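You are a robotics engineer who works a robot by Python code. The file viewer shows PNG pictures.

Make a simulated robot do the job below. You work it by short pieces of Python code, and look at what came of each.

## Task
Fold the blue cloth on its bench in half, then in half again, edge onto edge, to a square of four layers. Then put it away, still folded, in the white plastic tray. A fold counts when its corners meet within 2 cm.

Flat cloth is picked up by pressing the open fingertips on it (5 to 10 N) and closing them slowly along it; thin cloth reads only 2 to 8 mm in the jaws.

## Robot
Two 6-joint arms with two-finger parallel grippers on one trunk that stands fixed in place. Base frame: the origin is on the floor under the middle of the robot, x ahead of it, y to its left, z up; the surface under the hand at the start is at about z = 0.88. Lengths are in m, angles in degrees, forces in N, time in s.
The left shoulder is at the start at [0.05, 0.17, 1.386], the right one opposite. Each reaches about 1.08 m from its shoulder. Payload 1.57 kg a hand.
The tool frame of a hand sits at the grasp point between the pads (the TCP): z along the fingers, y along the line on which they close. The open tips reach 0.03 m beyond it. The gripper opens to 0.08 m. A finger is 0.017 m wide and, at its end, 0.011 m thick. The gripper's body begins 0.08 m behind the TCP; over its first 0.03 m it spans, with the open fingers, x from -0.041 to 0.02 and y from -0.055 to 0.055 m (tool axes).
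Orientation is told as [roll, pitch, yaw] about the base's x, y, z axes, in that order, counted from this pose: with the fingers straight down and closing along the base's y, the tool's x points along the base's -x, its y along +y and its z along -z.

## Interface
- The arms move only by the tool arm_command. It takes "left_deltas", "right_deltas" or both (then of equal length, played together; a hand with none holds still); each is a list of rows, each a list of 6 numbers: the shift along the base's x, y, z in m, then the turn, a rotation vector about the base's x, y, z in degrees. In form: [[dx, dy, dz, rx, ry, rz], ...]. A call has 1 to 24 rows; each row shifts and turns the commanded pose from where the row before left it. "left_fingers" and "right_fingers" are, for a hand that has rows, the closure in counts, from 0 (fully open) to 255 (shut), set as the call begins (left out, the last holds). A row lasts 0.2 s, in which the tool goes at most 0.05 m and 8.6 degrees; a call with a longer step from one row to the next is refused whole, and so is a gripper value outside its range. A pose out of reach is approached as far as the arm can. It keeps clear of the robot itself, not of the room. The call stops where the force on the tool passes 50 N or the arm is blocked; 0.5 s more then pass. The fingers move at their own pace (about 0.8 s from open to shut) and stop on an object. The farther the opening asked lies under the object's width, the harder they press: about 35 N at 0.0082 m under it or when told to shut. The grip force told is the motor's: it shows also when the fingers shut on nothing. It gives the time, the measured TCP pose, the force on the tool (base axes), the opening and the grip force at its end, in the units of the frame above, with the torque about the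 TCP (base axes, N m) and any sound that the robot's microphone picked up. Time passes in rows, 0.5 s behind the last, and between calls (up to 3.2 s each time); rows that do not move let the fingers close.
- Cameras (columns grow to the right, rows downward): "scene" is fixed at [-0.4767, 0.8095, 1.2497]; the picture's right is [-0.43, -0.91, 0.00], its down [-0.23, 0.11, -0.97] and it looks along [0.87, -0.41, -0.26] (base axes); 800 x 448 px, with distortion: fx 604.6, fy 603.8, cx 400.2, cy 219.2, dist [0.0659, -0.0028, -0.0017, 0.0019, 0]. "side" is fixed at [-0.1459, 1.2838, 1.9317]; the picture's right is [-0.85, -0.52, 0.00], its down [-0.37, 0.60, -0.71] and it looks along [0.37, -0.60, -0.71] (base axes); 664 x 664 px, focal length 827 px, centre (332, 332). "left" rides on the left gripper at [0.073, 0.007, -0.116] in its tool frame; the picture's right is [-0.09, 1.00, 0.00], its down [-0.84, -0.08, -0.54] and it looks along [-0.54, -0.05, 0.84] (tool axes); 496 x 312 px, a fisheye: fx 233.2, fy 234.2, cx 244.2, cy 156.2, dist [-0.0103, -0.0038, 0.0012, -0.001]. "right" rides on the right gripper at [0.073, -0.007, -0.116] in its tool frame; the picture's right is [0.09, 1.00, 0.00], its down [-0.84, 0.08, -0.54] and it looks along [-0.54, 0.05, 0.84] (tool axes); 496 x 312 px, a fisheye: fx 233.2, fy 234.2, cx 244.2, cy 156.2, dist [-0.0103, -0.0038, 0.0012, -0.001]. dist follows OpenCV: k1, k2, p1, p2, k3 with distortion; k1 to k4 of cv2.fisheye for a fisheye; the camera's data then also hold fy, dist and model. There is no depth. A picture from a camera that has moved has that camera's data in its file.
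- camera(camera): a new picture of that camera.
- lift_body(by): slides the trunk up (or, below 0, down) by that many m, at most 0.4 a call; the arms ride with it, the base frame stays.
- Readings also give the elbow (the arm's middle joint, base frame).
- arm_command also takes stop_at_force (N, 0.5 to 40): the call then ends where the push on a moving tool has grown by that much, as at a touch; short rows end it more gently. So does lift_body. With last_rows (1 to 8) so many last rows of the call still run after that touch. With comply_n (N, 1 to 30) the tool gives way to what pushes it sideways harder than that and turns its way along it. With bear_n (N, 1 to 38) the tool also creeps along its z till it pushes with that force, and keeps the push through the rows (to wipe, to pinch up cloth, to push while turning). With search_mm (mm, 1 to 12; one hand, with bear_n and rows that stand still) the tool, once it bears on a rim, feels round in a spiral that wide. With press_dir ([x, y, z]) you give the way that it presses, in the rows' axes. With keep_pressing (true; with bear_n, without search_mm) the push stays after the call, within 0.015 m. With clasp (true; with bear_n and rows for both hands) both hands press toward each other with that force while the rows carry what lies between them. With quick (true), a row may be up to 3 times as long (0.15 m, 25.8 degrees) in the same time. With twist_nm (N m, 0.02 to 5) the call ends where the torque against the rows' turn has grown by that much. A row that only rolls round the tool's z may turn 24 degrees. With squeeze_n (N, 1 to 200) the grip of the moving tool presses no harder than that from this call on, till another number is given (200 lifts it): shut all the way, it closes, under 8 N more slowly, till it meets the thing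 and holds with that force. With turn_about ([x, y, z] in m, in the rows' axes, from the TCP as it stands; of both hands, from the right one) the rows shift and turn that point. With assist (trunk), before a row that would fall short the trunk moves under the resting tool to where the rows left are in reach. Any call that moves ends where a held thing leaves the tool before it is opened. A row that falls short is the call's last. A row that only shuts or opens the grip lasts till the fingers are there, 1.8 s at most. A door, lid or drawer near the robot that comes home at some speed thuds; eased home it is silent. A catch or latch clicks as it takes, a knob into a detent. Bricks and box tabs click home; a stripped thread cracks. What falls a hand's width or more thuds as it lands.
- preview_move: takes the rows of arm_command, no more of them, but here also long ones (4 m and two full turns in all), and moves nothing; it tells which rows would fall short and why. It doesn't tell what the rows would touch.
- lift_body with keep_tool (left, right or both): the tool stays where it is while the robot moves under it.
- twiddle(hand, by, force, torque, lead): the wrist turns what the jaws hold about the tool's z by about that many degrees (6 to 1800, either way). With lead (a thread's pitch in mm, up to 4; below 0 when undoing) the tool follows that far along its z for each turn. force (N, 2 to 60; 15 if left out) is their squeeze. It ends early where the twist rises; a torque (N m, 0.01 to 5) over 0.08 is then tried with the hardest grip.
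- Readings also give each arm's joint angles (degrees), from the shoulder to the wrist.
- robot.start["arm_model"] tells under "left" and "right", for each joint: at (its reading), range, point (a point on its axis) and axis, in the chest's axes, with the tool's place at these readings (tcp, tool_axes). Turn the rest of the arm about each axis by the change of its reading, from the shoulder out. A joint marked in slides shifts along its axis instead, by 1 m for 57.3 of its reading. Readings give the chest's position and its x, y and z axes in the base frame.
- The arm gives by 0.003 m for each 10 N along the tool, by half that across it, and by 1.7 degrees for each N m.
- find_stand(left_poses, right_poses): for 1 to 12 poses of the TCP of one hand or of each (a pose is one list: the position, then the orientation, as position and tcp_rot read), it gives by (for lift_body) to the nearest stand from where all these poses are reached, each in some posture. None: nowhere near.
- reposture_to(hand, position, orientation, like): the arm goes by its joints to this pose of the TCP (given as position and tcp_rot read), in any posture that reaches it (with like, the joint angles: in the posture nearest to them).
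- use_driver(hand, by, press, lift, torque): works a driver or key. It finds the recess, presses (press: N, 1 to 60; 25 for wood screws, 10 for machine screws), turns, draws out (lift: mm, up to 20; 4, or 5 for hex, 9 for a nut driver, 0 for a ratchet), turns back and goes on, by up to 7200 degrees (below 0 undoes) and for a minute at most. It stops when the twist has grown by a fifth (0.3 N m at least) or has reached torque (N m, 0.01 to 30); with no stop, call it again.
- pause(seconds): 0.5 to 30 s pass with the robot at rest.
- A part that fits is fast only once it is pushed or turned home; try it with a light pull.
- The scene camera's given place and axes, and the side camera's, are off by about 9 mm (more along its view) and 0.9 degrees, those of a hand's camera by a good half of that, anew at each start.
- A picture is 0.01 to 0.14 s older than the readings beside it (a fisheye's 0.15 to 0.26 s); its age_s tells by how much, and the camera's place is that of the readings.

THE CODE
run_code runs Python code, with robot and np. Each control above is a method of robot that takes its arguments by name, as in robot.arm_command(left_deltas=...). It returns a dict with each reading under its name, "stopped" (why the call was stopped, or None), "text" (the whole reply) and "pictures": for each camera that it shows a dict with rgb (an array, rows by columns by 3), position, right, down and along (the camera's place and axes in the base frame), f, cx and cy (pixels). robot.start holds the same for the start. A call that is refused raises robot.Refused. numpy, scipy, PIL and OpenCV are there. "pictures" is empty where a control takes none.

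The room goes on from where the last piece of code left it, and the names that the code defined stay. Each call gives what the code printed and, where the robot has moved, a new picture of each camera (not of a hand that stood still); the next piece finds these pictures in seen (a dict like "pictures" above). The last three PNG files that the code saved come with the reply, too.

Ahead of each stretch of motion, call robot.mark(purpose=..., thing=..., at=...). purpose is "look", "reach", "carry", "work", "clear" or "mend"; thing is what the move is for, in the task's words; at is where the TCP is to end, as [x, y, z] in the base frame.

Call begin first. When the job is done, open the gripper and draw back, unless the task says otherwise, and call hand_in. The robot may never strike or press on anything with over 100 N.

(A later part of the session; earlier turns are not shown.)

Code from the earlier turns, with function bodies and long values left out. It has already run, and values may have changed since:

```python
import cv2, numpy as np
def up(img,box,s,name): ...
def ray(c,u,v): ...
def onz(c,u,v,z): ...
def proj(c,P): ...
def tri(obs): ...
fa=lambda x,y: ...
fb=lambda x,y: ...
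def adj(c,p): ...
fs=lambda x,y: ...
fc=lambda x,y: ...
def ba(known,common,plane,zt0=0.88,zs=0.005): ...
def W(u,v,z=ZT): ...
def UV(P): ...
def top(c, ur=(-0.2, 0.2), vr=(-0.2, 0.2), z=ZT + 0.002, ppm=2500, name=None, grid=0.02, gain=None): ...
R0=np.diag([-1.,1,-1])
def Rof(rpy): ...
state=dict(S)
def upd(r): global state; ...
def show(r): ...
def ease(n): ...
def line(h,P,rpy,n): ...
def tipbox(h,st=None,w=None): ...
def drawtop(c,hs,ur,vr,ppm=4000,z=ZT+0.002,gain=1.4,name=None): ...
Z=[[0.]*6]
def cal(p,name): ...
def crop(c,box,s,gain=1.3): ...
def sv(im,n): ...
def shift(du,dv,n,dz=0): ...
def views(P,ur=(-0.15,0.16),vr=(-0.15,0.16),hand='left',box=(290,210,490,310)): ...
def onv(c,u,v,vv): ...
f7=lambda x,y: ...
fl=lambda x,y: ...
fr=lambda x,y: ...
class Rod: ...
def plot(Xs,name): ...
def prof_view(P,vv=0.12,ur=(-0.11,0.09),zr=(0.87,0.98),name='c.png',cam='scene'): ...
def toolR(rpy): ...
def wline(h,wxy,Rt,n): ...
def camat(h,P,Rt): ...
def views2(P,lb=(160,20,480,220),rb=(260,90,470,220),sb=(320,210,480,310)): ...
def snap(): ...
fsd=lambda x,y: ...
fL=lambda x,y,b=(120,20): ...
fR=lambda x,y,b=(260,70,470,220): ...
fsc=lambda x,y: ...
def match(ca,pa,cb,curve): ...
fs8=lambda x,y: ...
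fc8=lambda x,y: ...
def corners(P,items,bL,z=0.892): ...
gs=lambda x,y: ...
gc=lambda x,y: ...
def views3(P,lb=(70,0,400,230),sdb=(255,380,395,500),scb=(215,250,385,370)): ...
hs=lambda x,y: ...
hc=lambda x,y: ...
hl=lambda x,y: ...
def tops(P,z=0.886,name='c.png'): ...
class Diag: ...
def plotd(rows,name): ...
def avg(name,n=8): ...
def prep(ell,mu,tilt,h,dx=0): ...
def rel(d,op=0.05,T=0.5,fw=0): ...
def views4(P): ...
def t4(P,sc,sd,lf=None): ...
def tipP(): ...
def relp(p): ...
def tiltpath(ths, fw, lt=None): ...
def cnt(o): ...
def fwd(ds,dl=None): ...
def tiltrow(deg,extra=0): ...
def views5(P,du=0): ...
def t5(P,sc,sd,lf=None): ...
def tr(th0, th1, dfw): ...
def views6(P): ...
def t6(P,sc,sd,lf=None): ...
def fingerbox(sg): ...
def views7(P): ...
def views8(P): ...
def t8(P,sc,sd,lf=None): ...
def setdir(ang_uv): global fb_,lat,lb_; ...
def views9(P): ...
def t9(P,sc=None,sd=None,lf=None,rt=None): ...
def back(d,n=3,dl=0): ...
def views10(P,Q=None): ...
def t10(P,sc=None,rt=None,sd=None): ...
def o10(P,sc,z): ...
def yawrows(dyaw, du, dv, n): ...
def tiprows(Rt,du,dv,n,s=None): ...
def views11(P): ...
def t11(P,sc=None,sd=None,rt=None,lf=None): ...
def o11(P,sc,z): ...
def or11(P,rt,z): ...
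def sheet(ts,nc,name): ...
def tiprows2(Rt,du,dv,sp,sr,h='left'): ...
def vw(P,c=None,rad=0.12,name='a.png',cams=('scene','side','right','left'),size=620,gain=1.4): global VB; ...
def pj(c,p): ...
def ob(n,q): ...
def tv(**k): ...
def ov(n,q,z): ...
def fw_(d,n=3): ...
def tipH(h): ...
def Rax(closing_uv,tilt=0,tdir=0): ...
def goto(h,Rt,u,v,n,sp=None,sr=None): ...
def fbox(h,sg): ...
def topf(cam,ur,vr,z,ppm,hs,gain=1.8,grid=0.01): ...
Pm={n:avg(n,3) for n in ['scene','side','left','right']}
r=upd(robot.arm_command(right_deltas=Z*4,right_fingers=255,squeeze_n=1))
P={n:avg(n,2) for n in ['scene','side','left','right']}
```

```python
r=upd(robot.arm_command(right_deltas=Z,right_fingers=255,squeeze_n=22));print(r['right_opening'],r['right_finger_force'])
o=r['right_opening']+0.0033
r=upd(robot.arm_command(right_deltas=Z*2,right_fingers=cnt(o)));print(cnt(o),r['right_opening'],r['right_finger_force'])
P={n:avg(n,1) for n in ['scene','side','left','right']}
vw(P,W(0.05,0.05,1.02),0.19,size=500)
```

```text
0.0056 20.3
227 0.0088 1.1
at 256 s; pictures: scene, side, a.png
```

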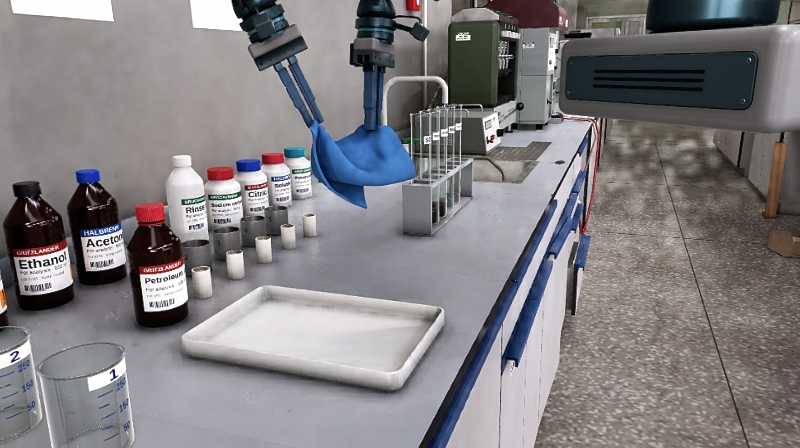

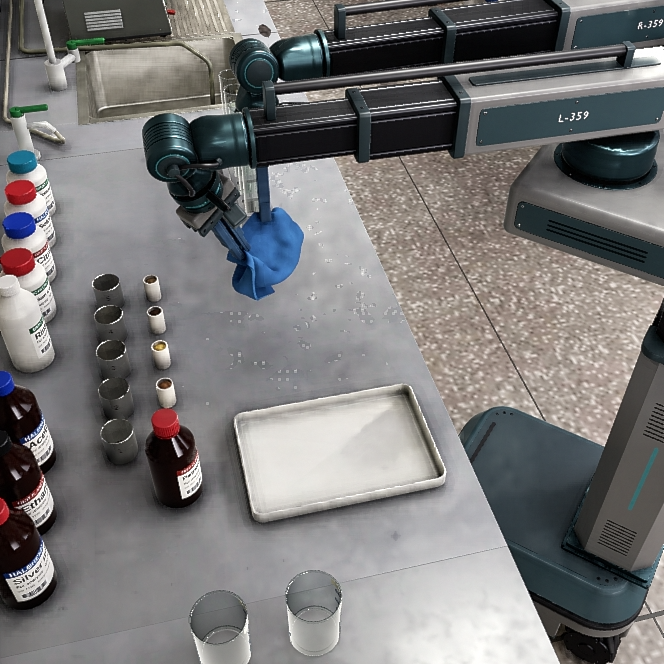

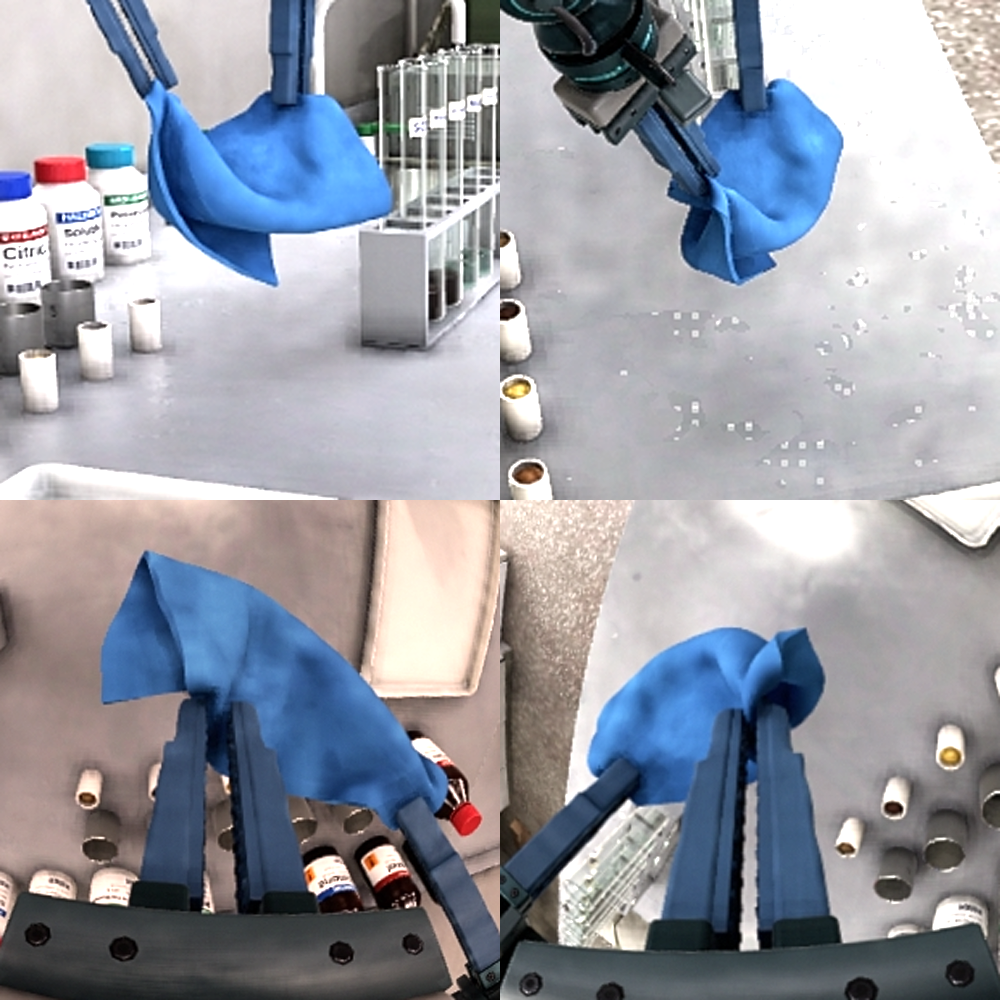

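```python
Q={n:avg(n,8) for n in ['scene','side','left','right']}
print(seen.keys())
sv(np.hstack([crop(P['right'],(200,80,300,190),7,2.2),crop(Q['right'],(200,80,300,190),7,2.2)]),'c.png')
sv(np.hstack([crop(Q['left'],(130,110,230,210),7,2.0),crop(Q['scene'],(345,100,415,170),10,1.5)]),'a.png')
```

```text
dict_keys(['scene', 'right', 'left', 'side'])
at 257 s; pictures: c.png, a.png
```

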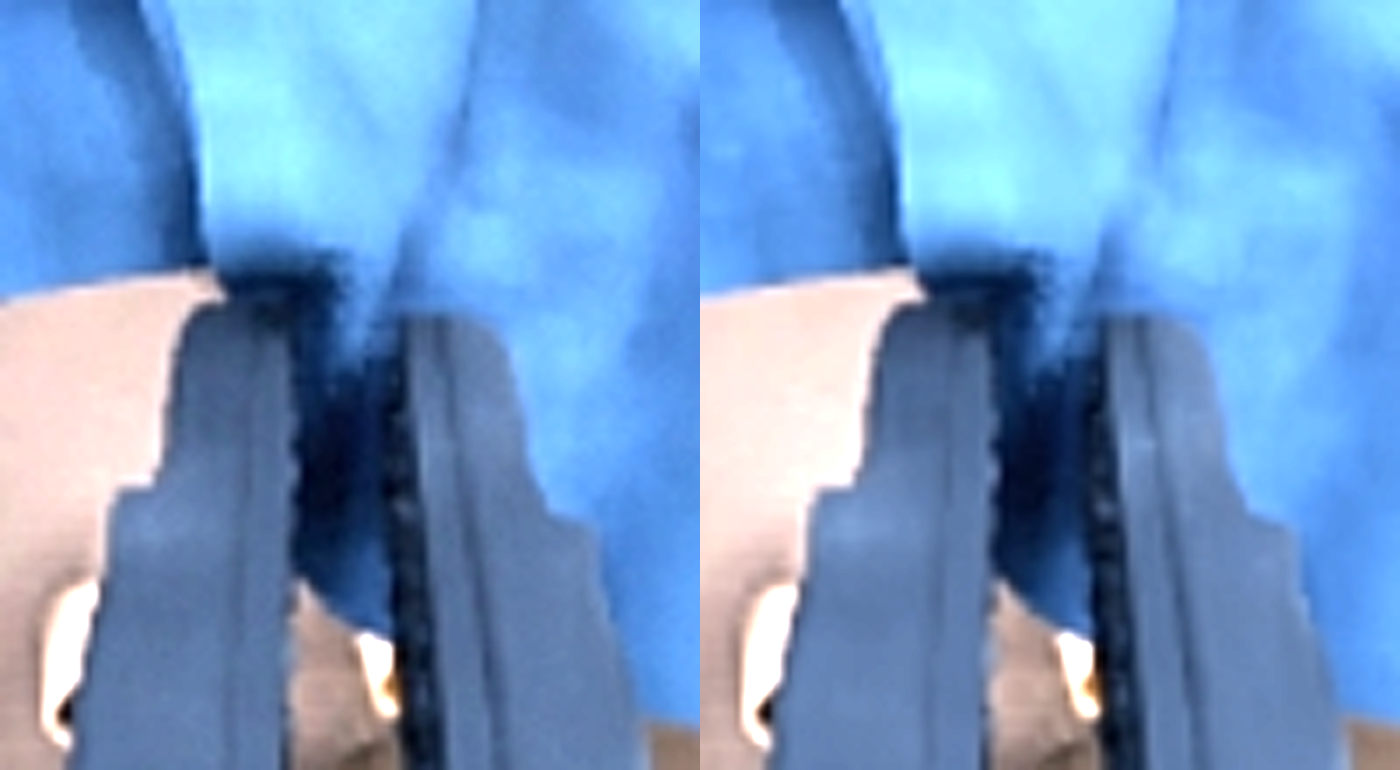

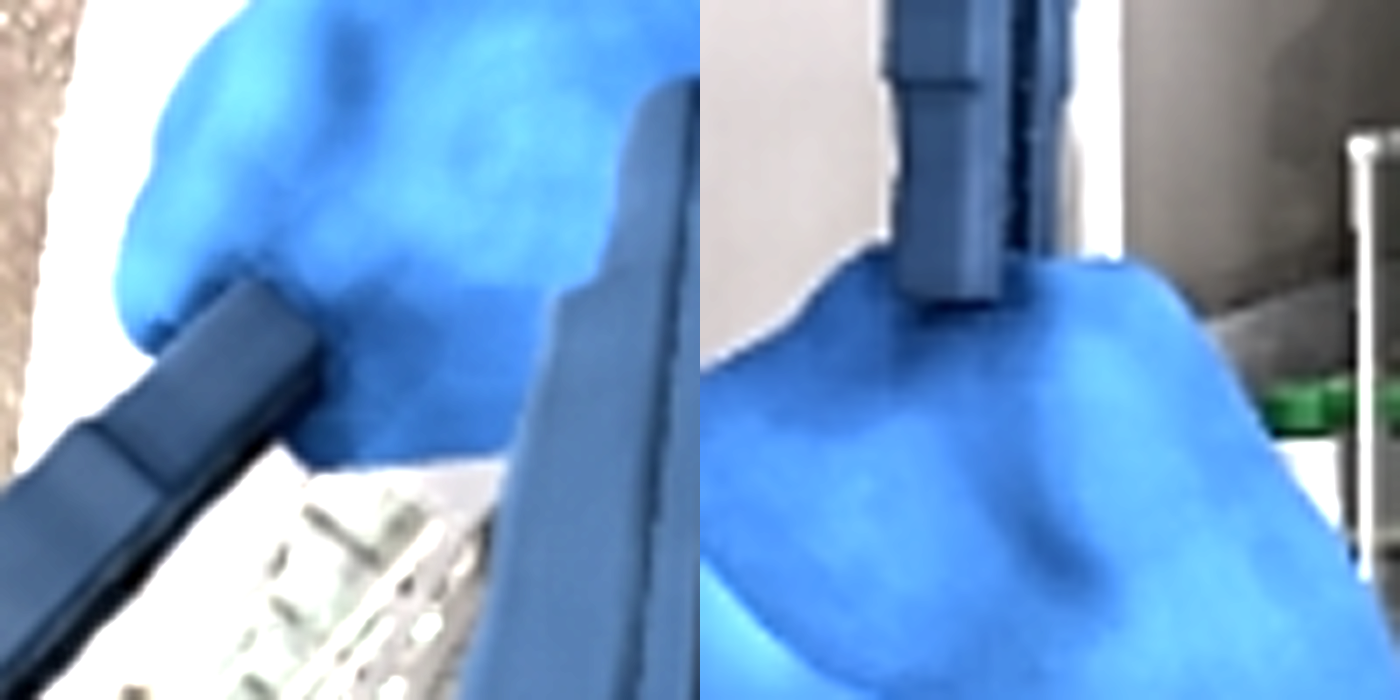

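```python
r=upd(robot.arm_command(right_deltas=Z,right_fingers=255,squeeze_n=22));print(r['right_opening'],r['right_finger_force'])
r=upd(robot.arm_command(right_deltas=Z*2,right_fingers=cnt(0.0100)));print(r['right_opening'],r['right_finger_force'])
r=upd(robot.arm_command(right_deltas=Z,right_fingers=255,squeeze_n=22));print(r['right_opening'],r['right_finger_force'])
P={n:avg(n,1) for n in ['scene','side','left','right']}
vw(P,W(0.05,0.05,1.02),0.19,size=500)
```

```text
0.0055 19.5
0.0092 0.1
0.0001 27.6
at 261 s; pictures: scene, right, side, a.png
```

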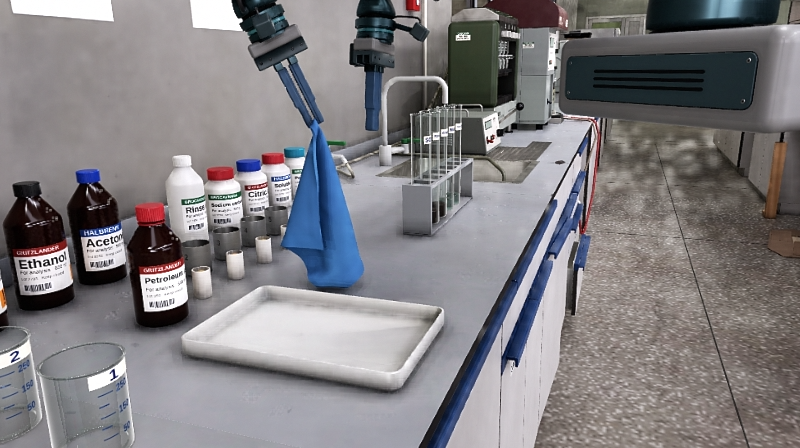

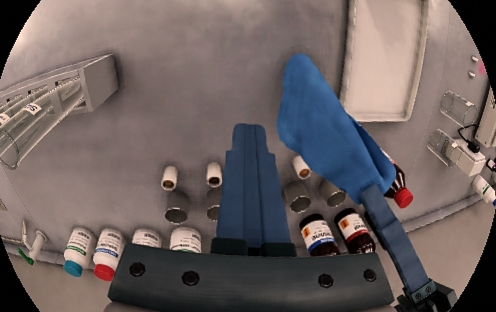

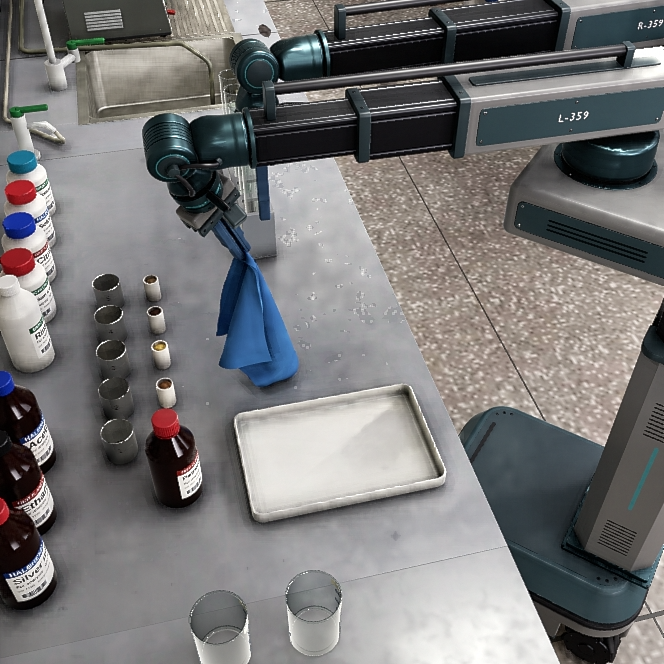

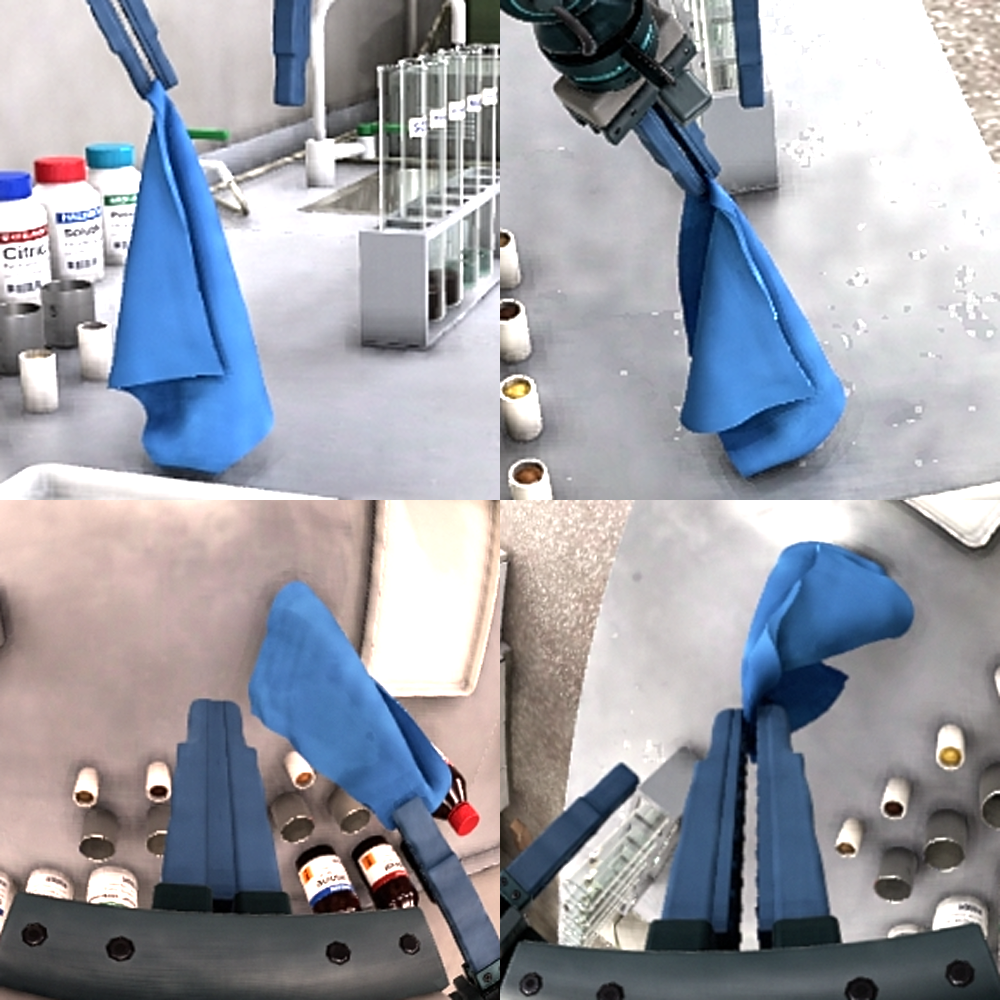

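```python
n=20
ld,Tl=goto('left',Rax(100,73,280),0.10,0.09,n)
rd,Tr=goto('right',Rax(155,20,65),-0.002,-0.05,n)
print(Tl[::4],Tr[-1])
pv=robot.preview_move(left_deltas=ld,right_deltas=rd)['text'];print(pv)
```

```text
[[0.0861 0.1118 1.1439]
 [0.0882 0.1086 1.1578]
 [0.0913 0.1037 1.1874]
 [0.0948 0.0981 1.2298]
 [0.098  0.0932 1.2714]
 [0.1    0.09   1.2989]] [-0.002  -0.05    1.1383]
every row is in reach
at 264 s; pictures: scene, side
```

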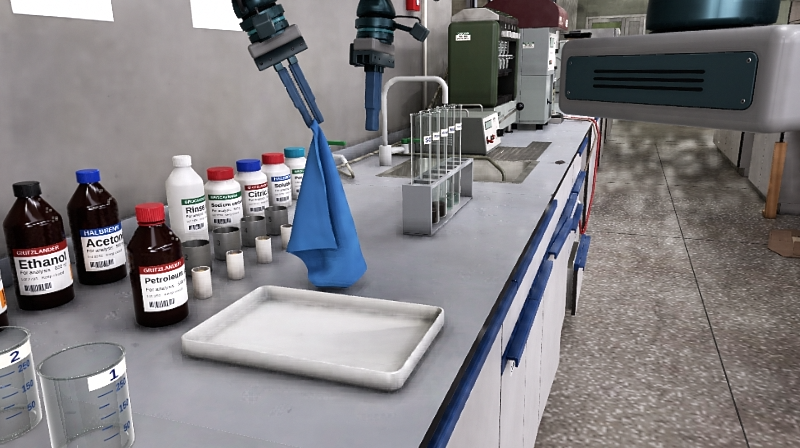

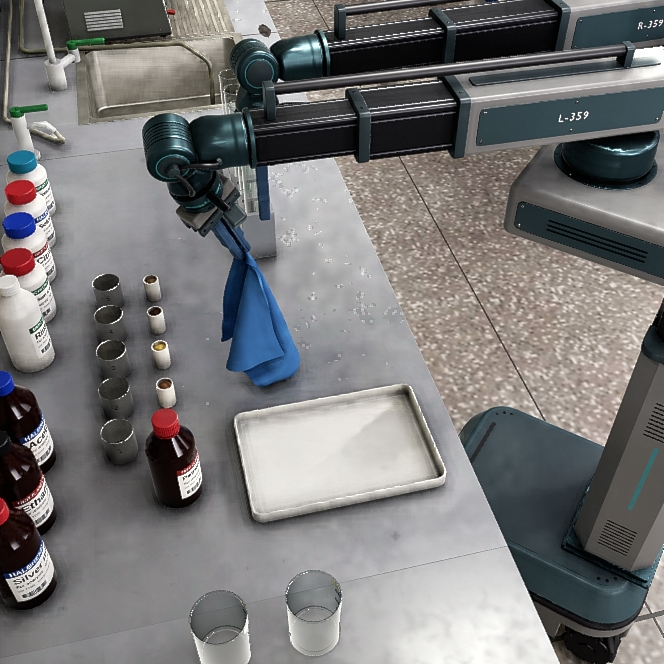

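```python
robot.mark(purpose="mend",thing="blue cloth",at=[float(x) for x in W(0.095,0.118,1.308)])
r=upd(robot.arm_command(left_deltas=ld,right_deltas=rd,right_fingers=cnt(0.055)));show(r);print(UV(tipH('left')),UV(tipH('right')))
P={n:avg(n,1) for n in ['scene','side','left','right']}
vw(P,W(0.07,0.05,1.15),0.2,size=600)
```

```text
stopped: None t 268.9 chest z 1.3737
left uvz [0.0946 0.1187 1.3087] rot [-73.0, -0.3, 51.3] F [0.1, 0.3, -0.2] T [0.05, -0.01, 0.0] open 0.0044 gf 18.7 q [61.3, 0.0, 4.1, 4.5, 72.7, -99.4, -3.3]
right uvz [-0.0077 -0.0594  1.1686] rot [0.4, -20.2, 106.2] F [0.5, 0.7, 0.5] T [0.03, -0.01, 0.02] open 0.0548 gf 0.0 q [-40.4, 0.0, 7.0, 7.1, 18.6, -82.3, -67.2]
[0.0995 0.0905 1.2999] [-0.0035 -0.05    1.1404]
at 269 s; pictures: scene, right, left, side, a.png
```

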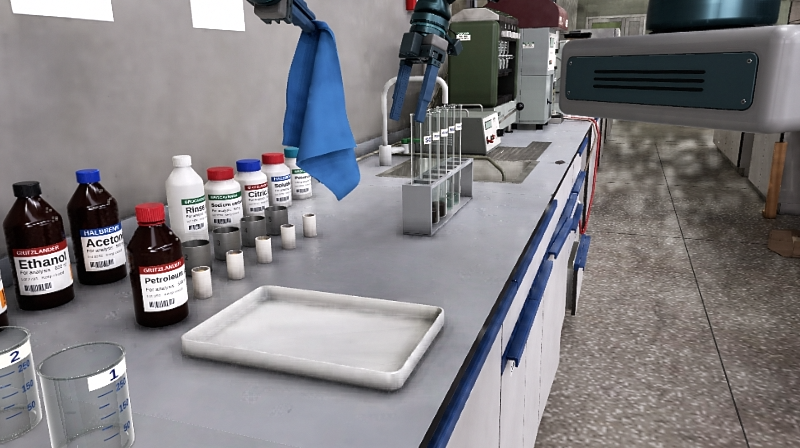

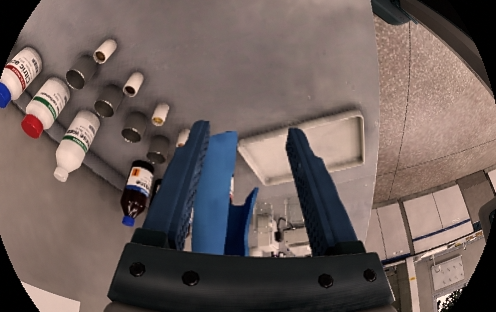

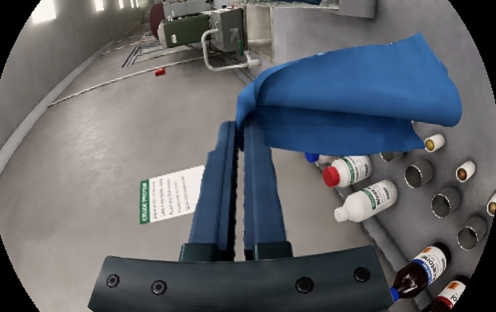

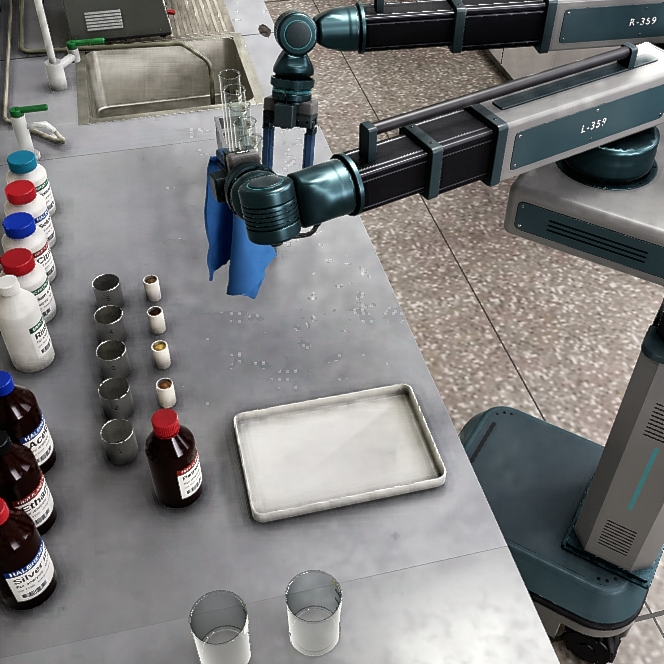

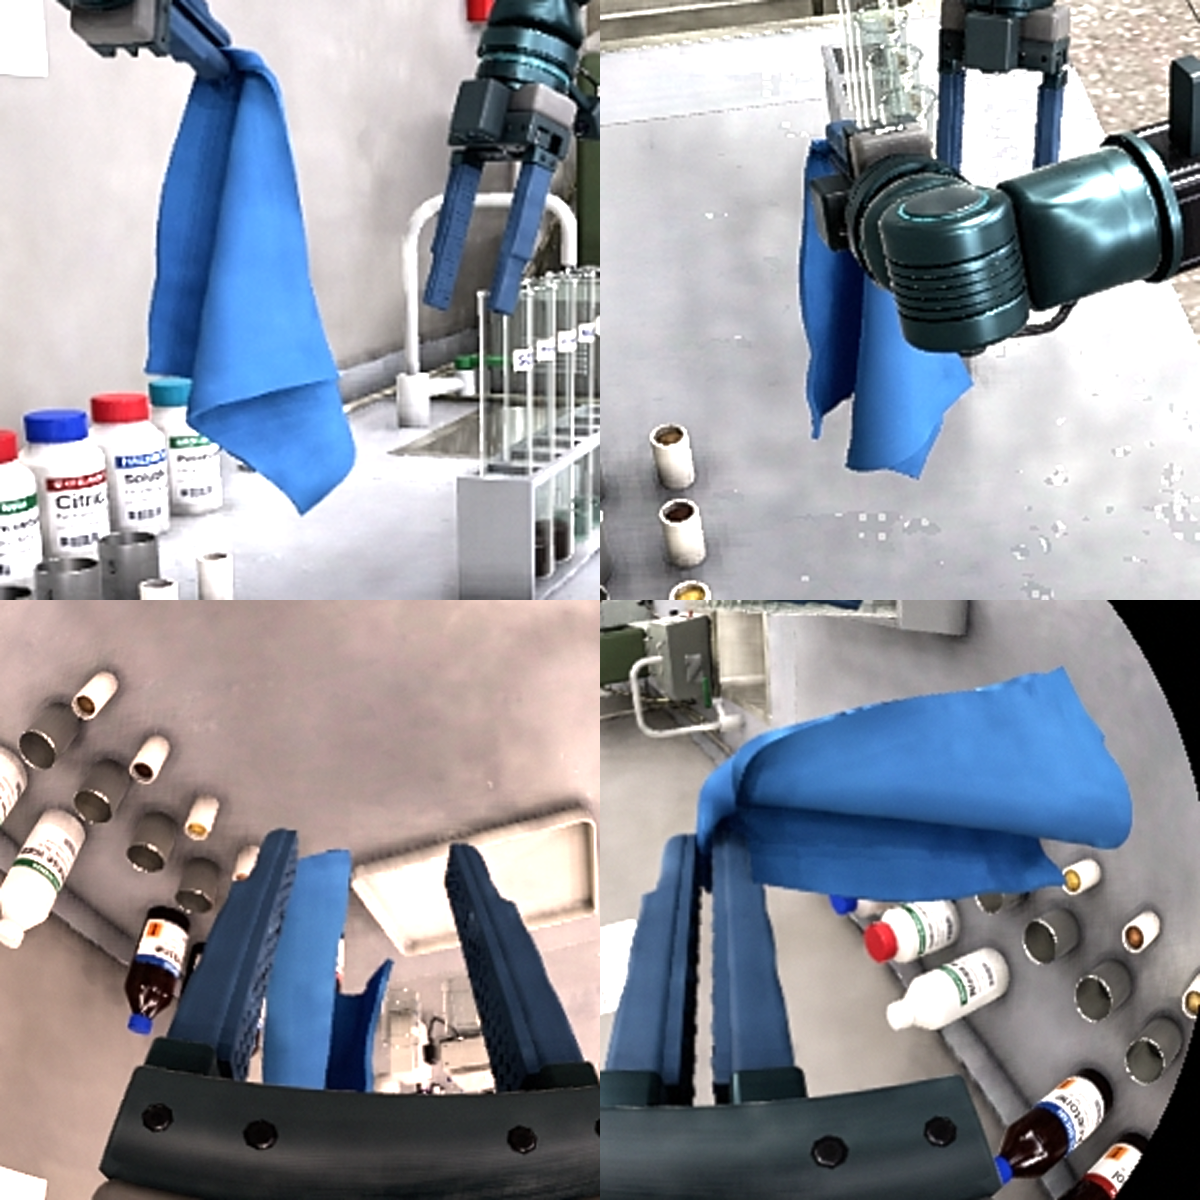

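```python
print(tv(scene=(338,377),side=(972,385),right=(390,958),left=(1061,667)),tv(right=(390,958),left=(1061,667)))
P={n:avg(n,4) for n in ['scene','side','left','right']}
vw(P,W(0.07,0.06,1.13),0.12,size=700)
```

```text
(array([0.0288, 0.0842, 1.1057]), [0.0024, 0.0035, 0.0007, 0.0016]) (array([0.0282, 0.0828, 1.1061]), [0.0004, 0.0004])
at 273 s; pictures: a.png
```

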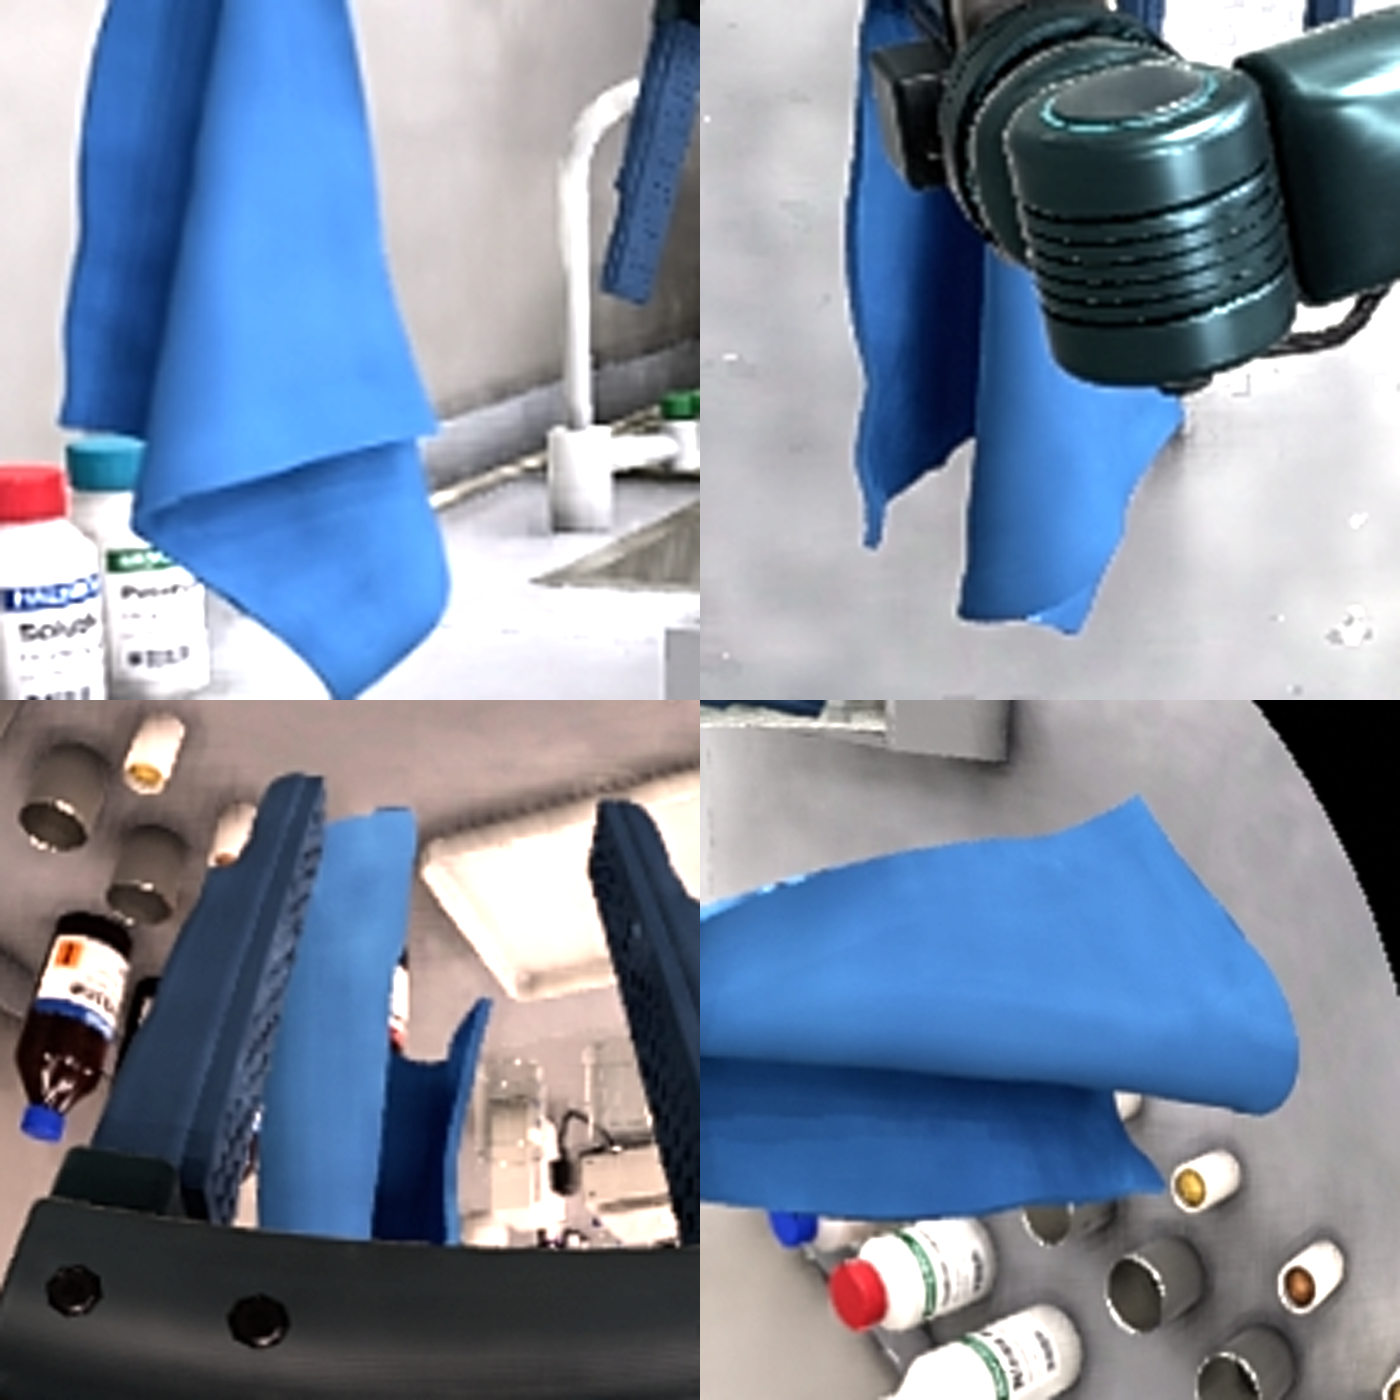

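```python
print(tv(scene=(437,433),right=(487,998),left=(1140,795)),tv(right=(487,998),left=(1140,795)))
n=12
ld,Tl=goto('left',Rax(100,88,280),0.10,0.09,n)
rd,Tr=goto('right',Rax(152,30,38),0.012,0.05,n)
print(Tl[-1],Tr[-1])
pv=robot.preview_move(left_deltas=ld,right_deltas=rd)['text'];print(pv)
if 'every row' in pv:
    robot.mark(purpose="mend",thing="blue cloth",at=[float(x) for x in W(0.025,0.087,1.184)])
    r=upd(robot.arm_command(left_deltas=ld,right_deltas=rd,right_fingers=cnt(0.045)));show(r);print(UV(tipH('left')),UV(tipH('right')))
    P={n:avg(n,1) for n in ['scene','side','left','right']}
    vw(P,W(0.05,0.07,1.18),0.12,size=600)
```

```text
(array([0.028 , 0.0738, 1.1083]), [0.0043, 0.0015, 0.0035]) (array([0.0257, 0.0715, 1.1097]), [0.0, 0.0])
[0.1    0.09   1.3643] [0.012  0.05   1.1586]
every row is in reach
stopped: None t 276.1 chest z 1.3747
left uvz [0.0948 0.1199 1.3654] rot [-87.8, 0.1, 51.4] F [0.1, -0.2, -0.7] T [0.03, 0.02, 0.02] open 0.0044 gf 18.4 q [62.5, 0.0, 4.1, 4.5, 87.8, -101.0, -0.5]
right uvz [0.0007 0.041  1.1824] rot [-13.0, -27.2, 106.5] F [-0.5, 0.0, 0.5] T [-0.02, 0.03, -0.02] open 0.0446 gf 0.0 q [-49.9, 0.0, 5.8, 5.9, 16.0, -64.3, -57.2]
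[0.1    0.0904 1.3642] [0.0124 0.0503 1.1564]
at 277 s; pictures: scene, right, left, side, a.png
```

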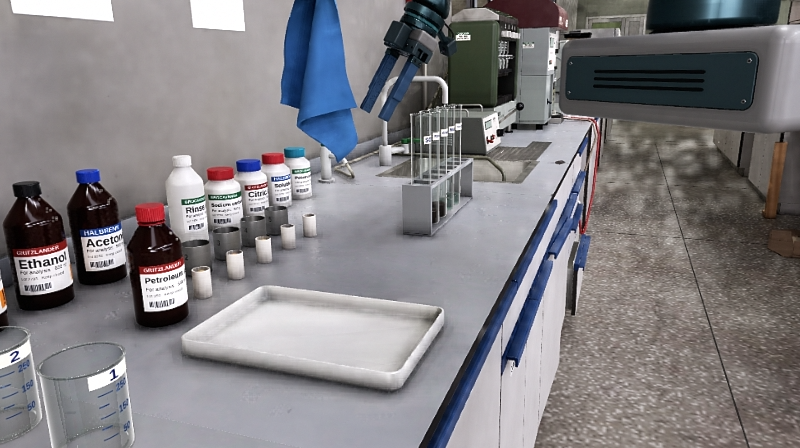

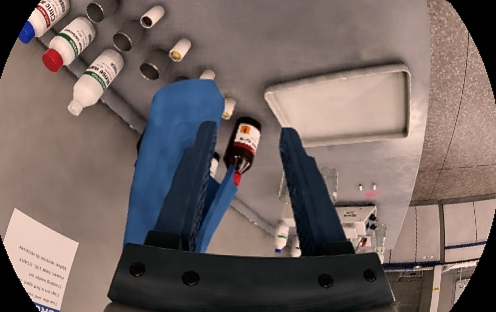

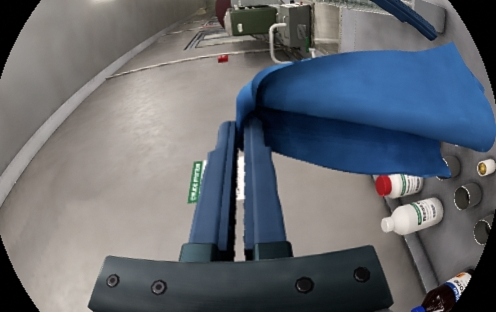

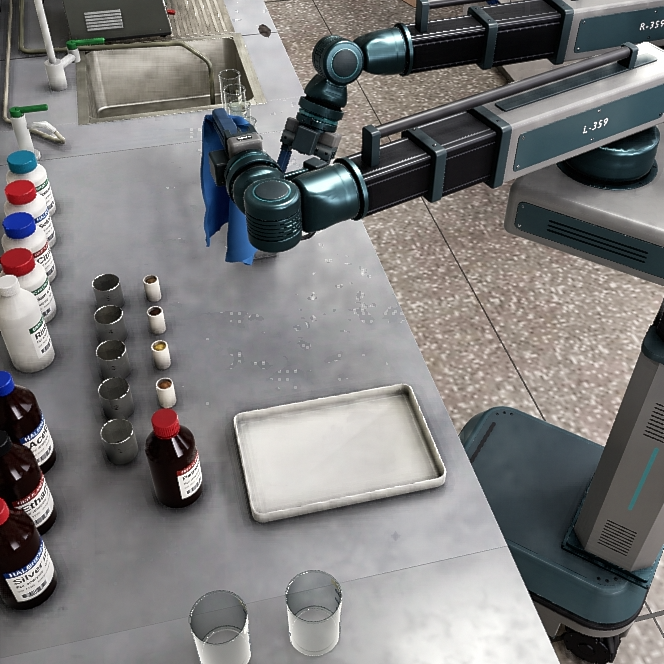

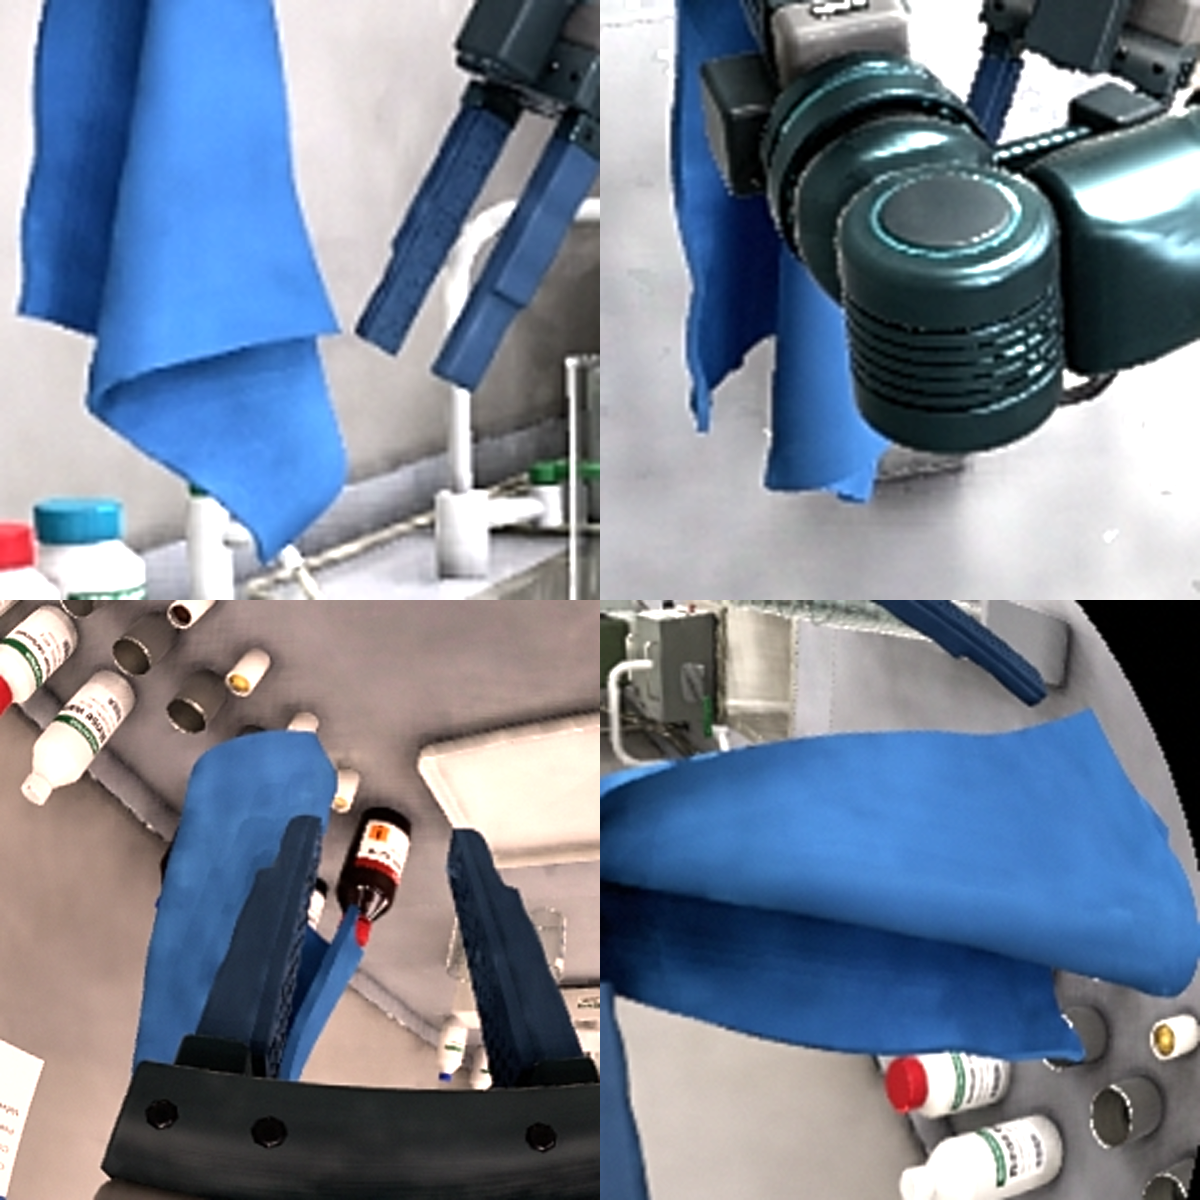

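```python
def intool(h,puv):
    R=Rof(state[h+'_tcp_rot']).as_matrix()@R0;return np.round(R.T@(W(*puv)-tipH(h)),4)
p,e=tv(right=(353,906),left=(1089,708));print(p,e,intool('right',p))
p,e=tv(scene=(340,332),right=(353,906),left=(1089,708));print(p,e,intool('right',p))
P={n:avg(n,3) for n in ['scene','side','left','right']}
vw(P,W(0.04,0.07,1.17),0.07,size=600)
```

```text
[0.0286 0.0728 1.1725] [0.0006, 0.0006] [-0.0316 -0.0055 -0.0006]
[0.0299 0.0738 1.1712] [0.0021, 0.0007, 0.0021] [-0.0323 -0.0058  0.0013]
at 277 s; pictures: a.png
```

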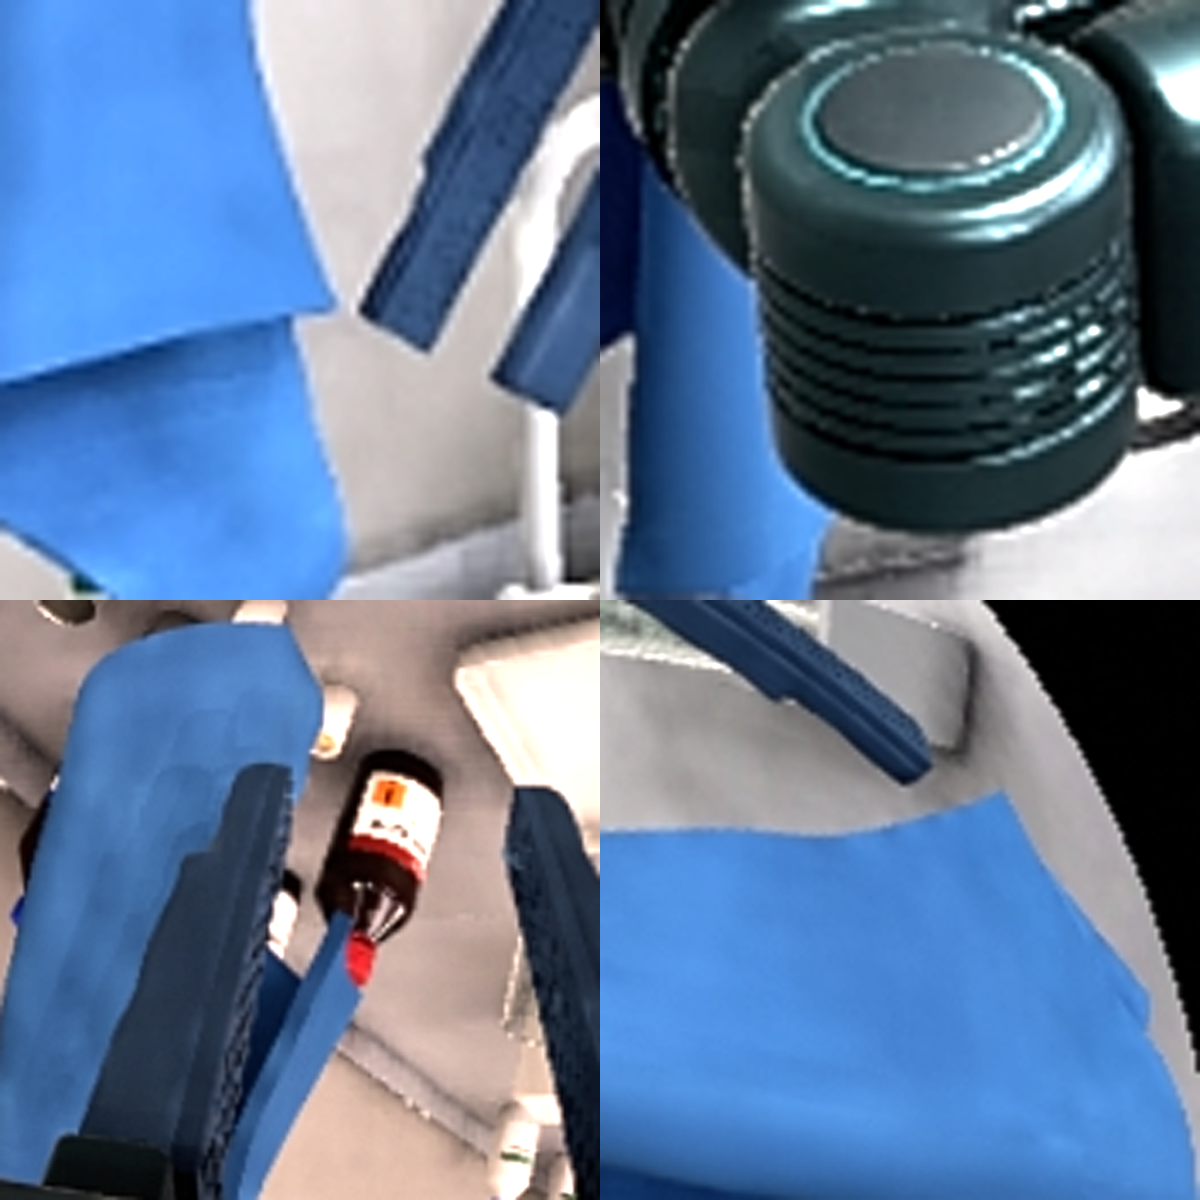

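```python
r=upd(robot.arm_command(right_deltas=shift(0.0325,0.040,5),right_fingers=cnt(0.038)));show(r);print(UV(tipH('right')))
P={n:avg(n,1) for n in ['scene','side','left','right']}
vw(P,W(0.05,0.08,1.17),0.07,size=600)
```

```text
stopped: None t 278.1 chest z 1.3747
left uvz [0.0949 0.1199 1.3652] rot [-87.8, 0.1, 51.4] F [0.5, 1.2, 0.3] T [0.06, 0.09, 0.01] open 0.0044 gf 18.7 q [62.5, 0.0, 4.1, 4.5, 87.7, -101.0, -0.5]
right uvz [0.0334 0.0816 1.1831] rot [-13.3, -26.9, 106.7] F [0.9, -0.2, -0.6] T [0.0, 0.0, -0.01] open 0.0383 gf 0.0 q [-53.1, 0.0, 7.0, 7.0, 14.3, -63.4, -53.8]
[0.0452 0.0907 1.1571]
at 278 s; pictures: scene, right, side, a.png
```

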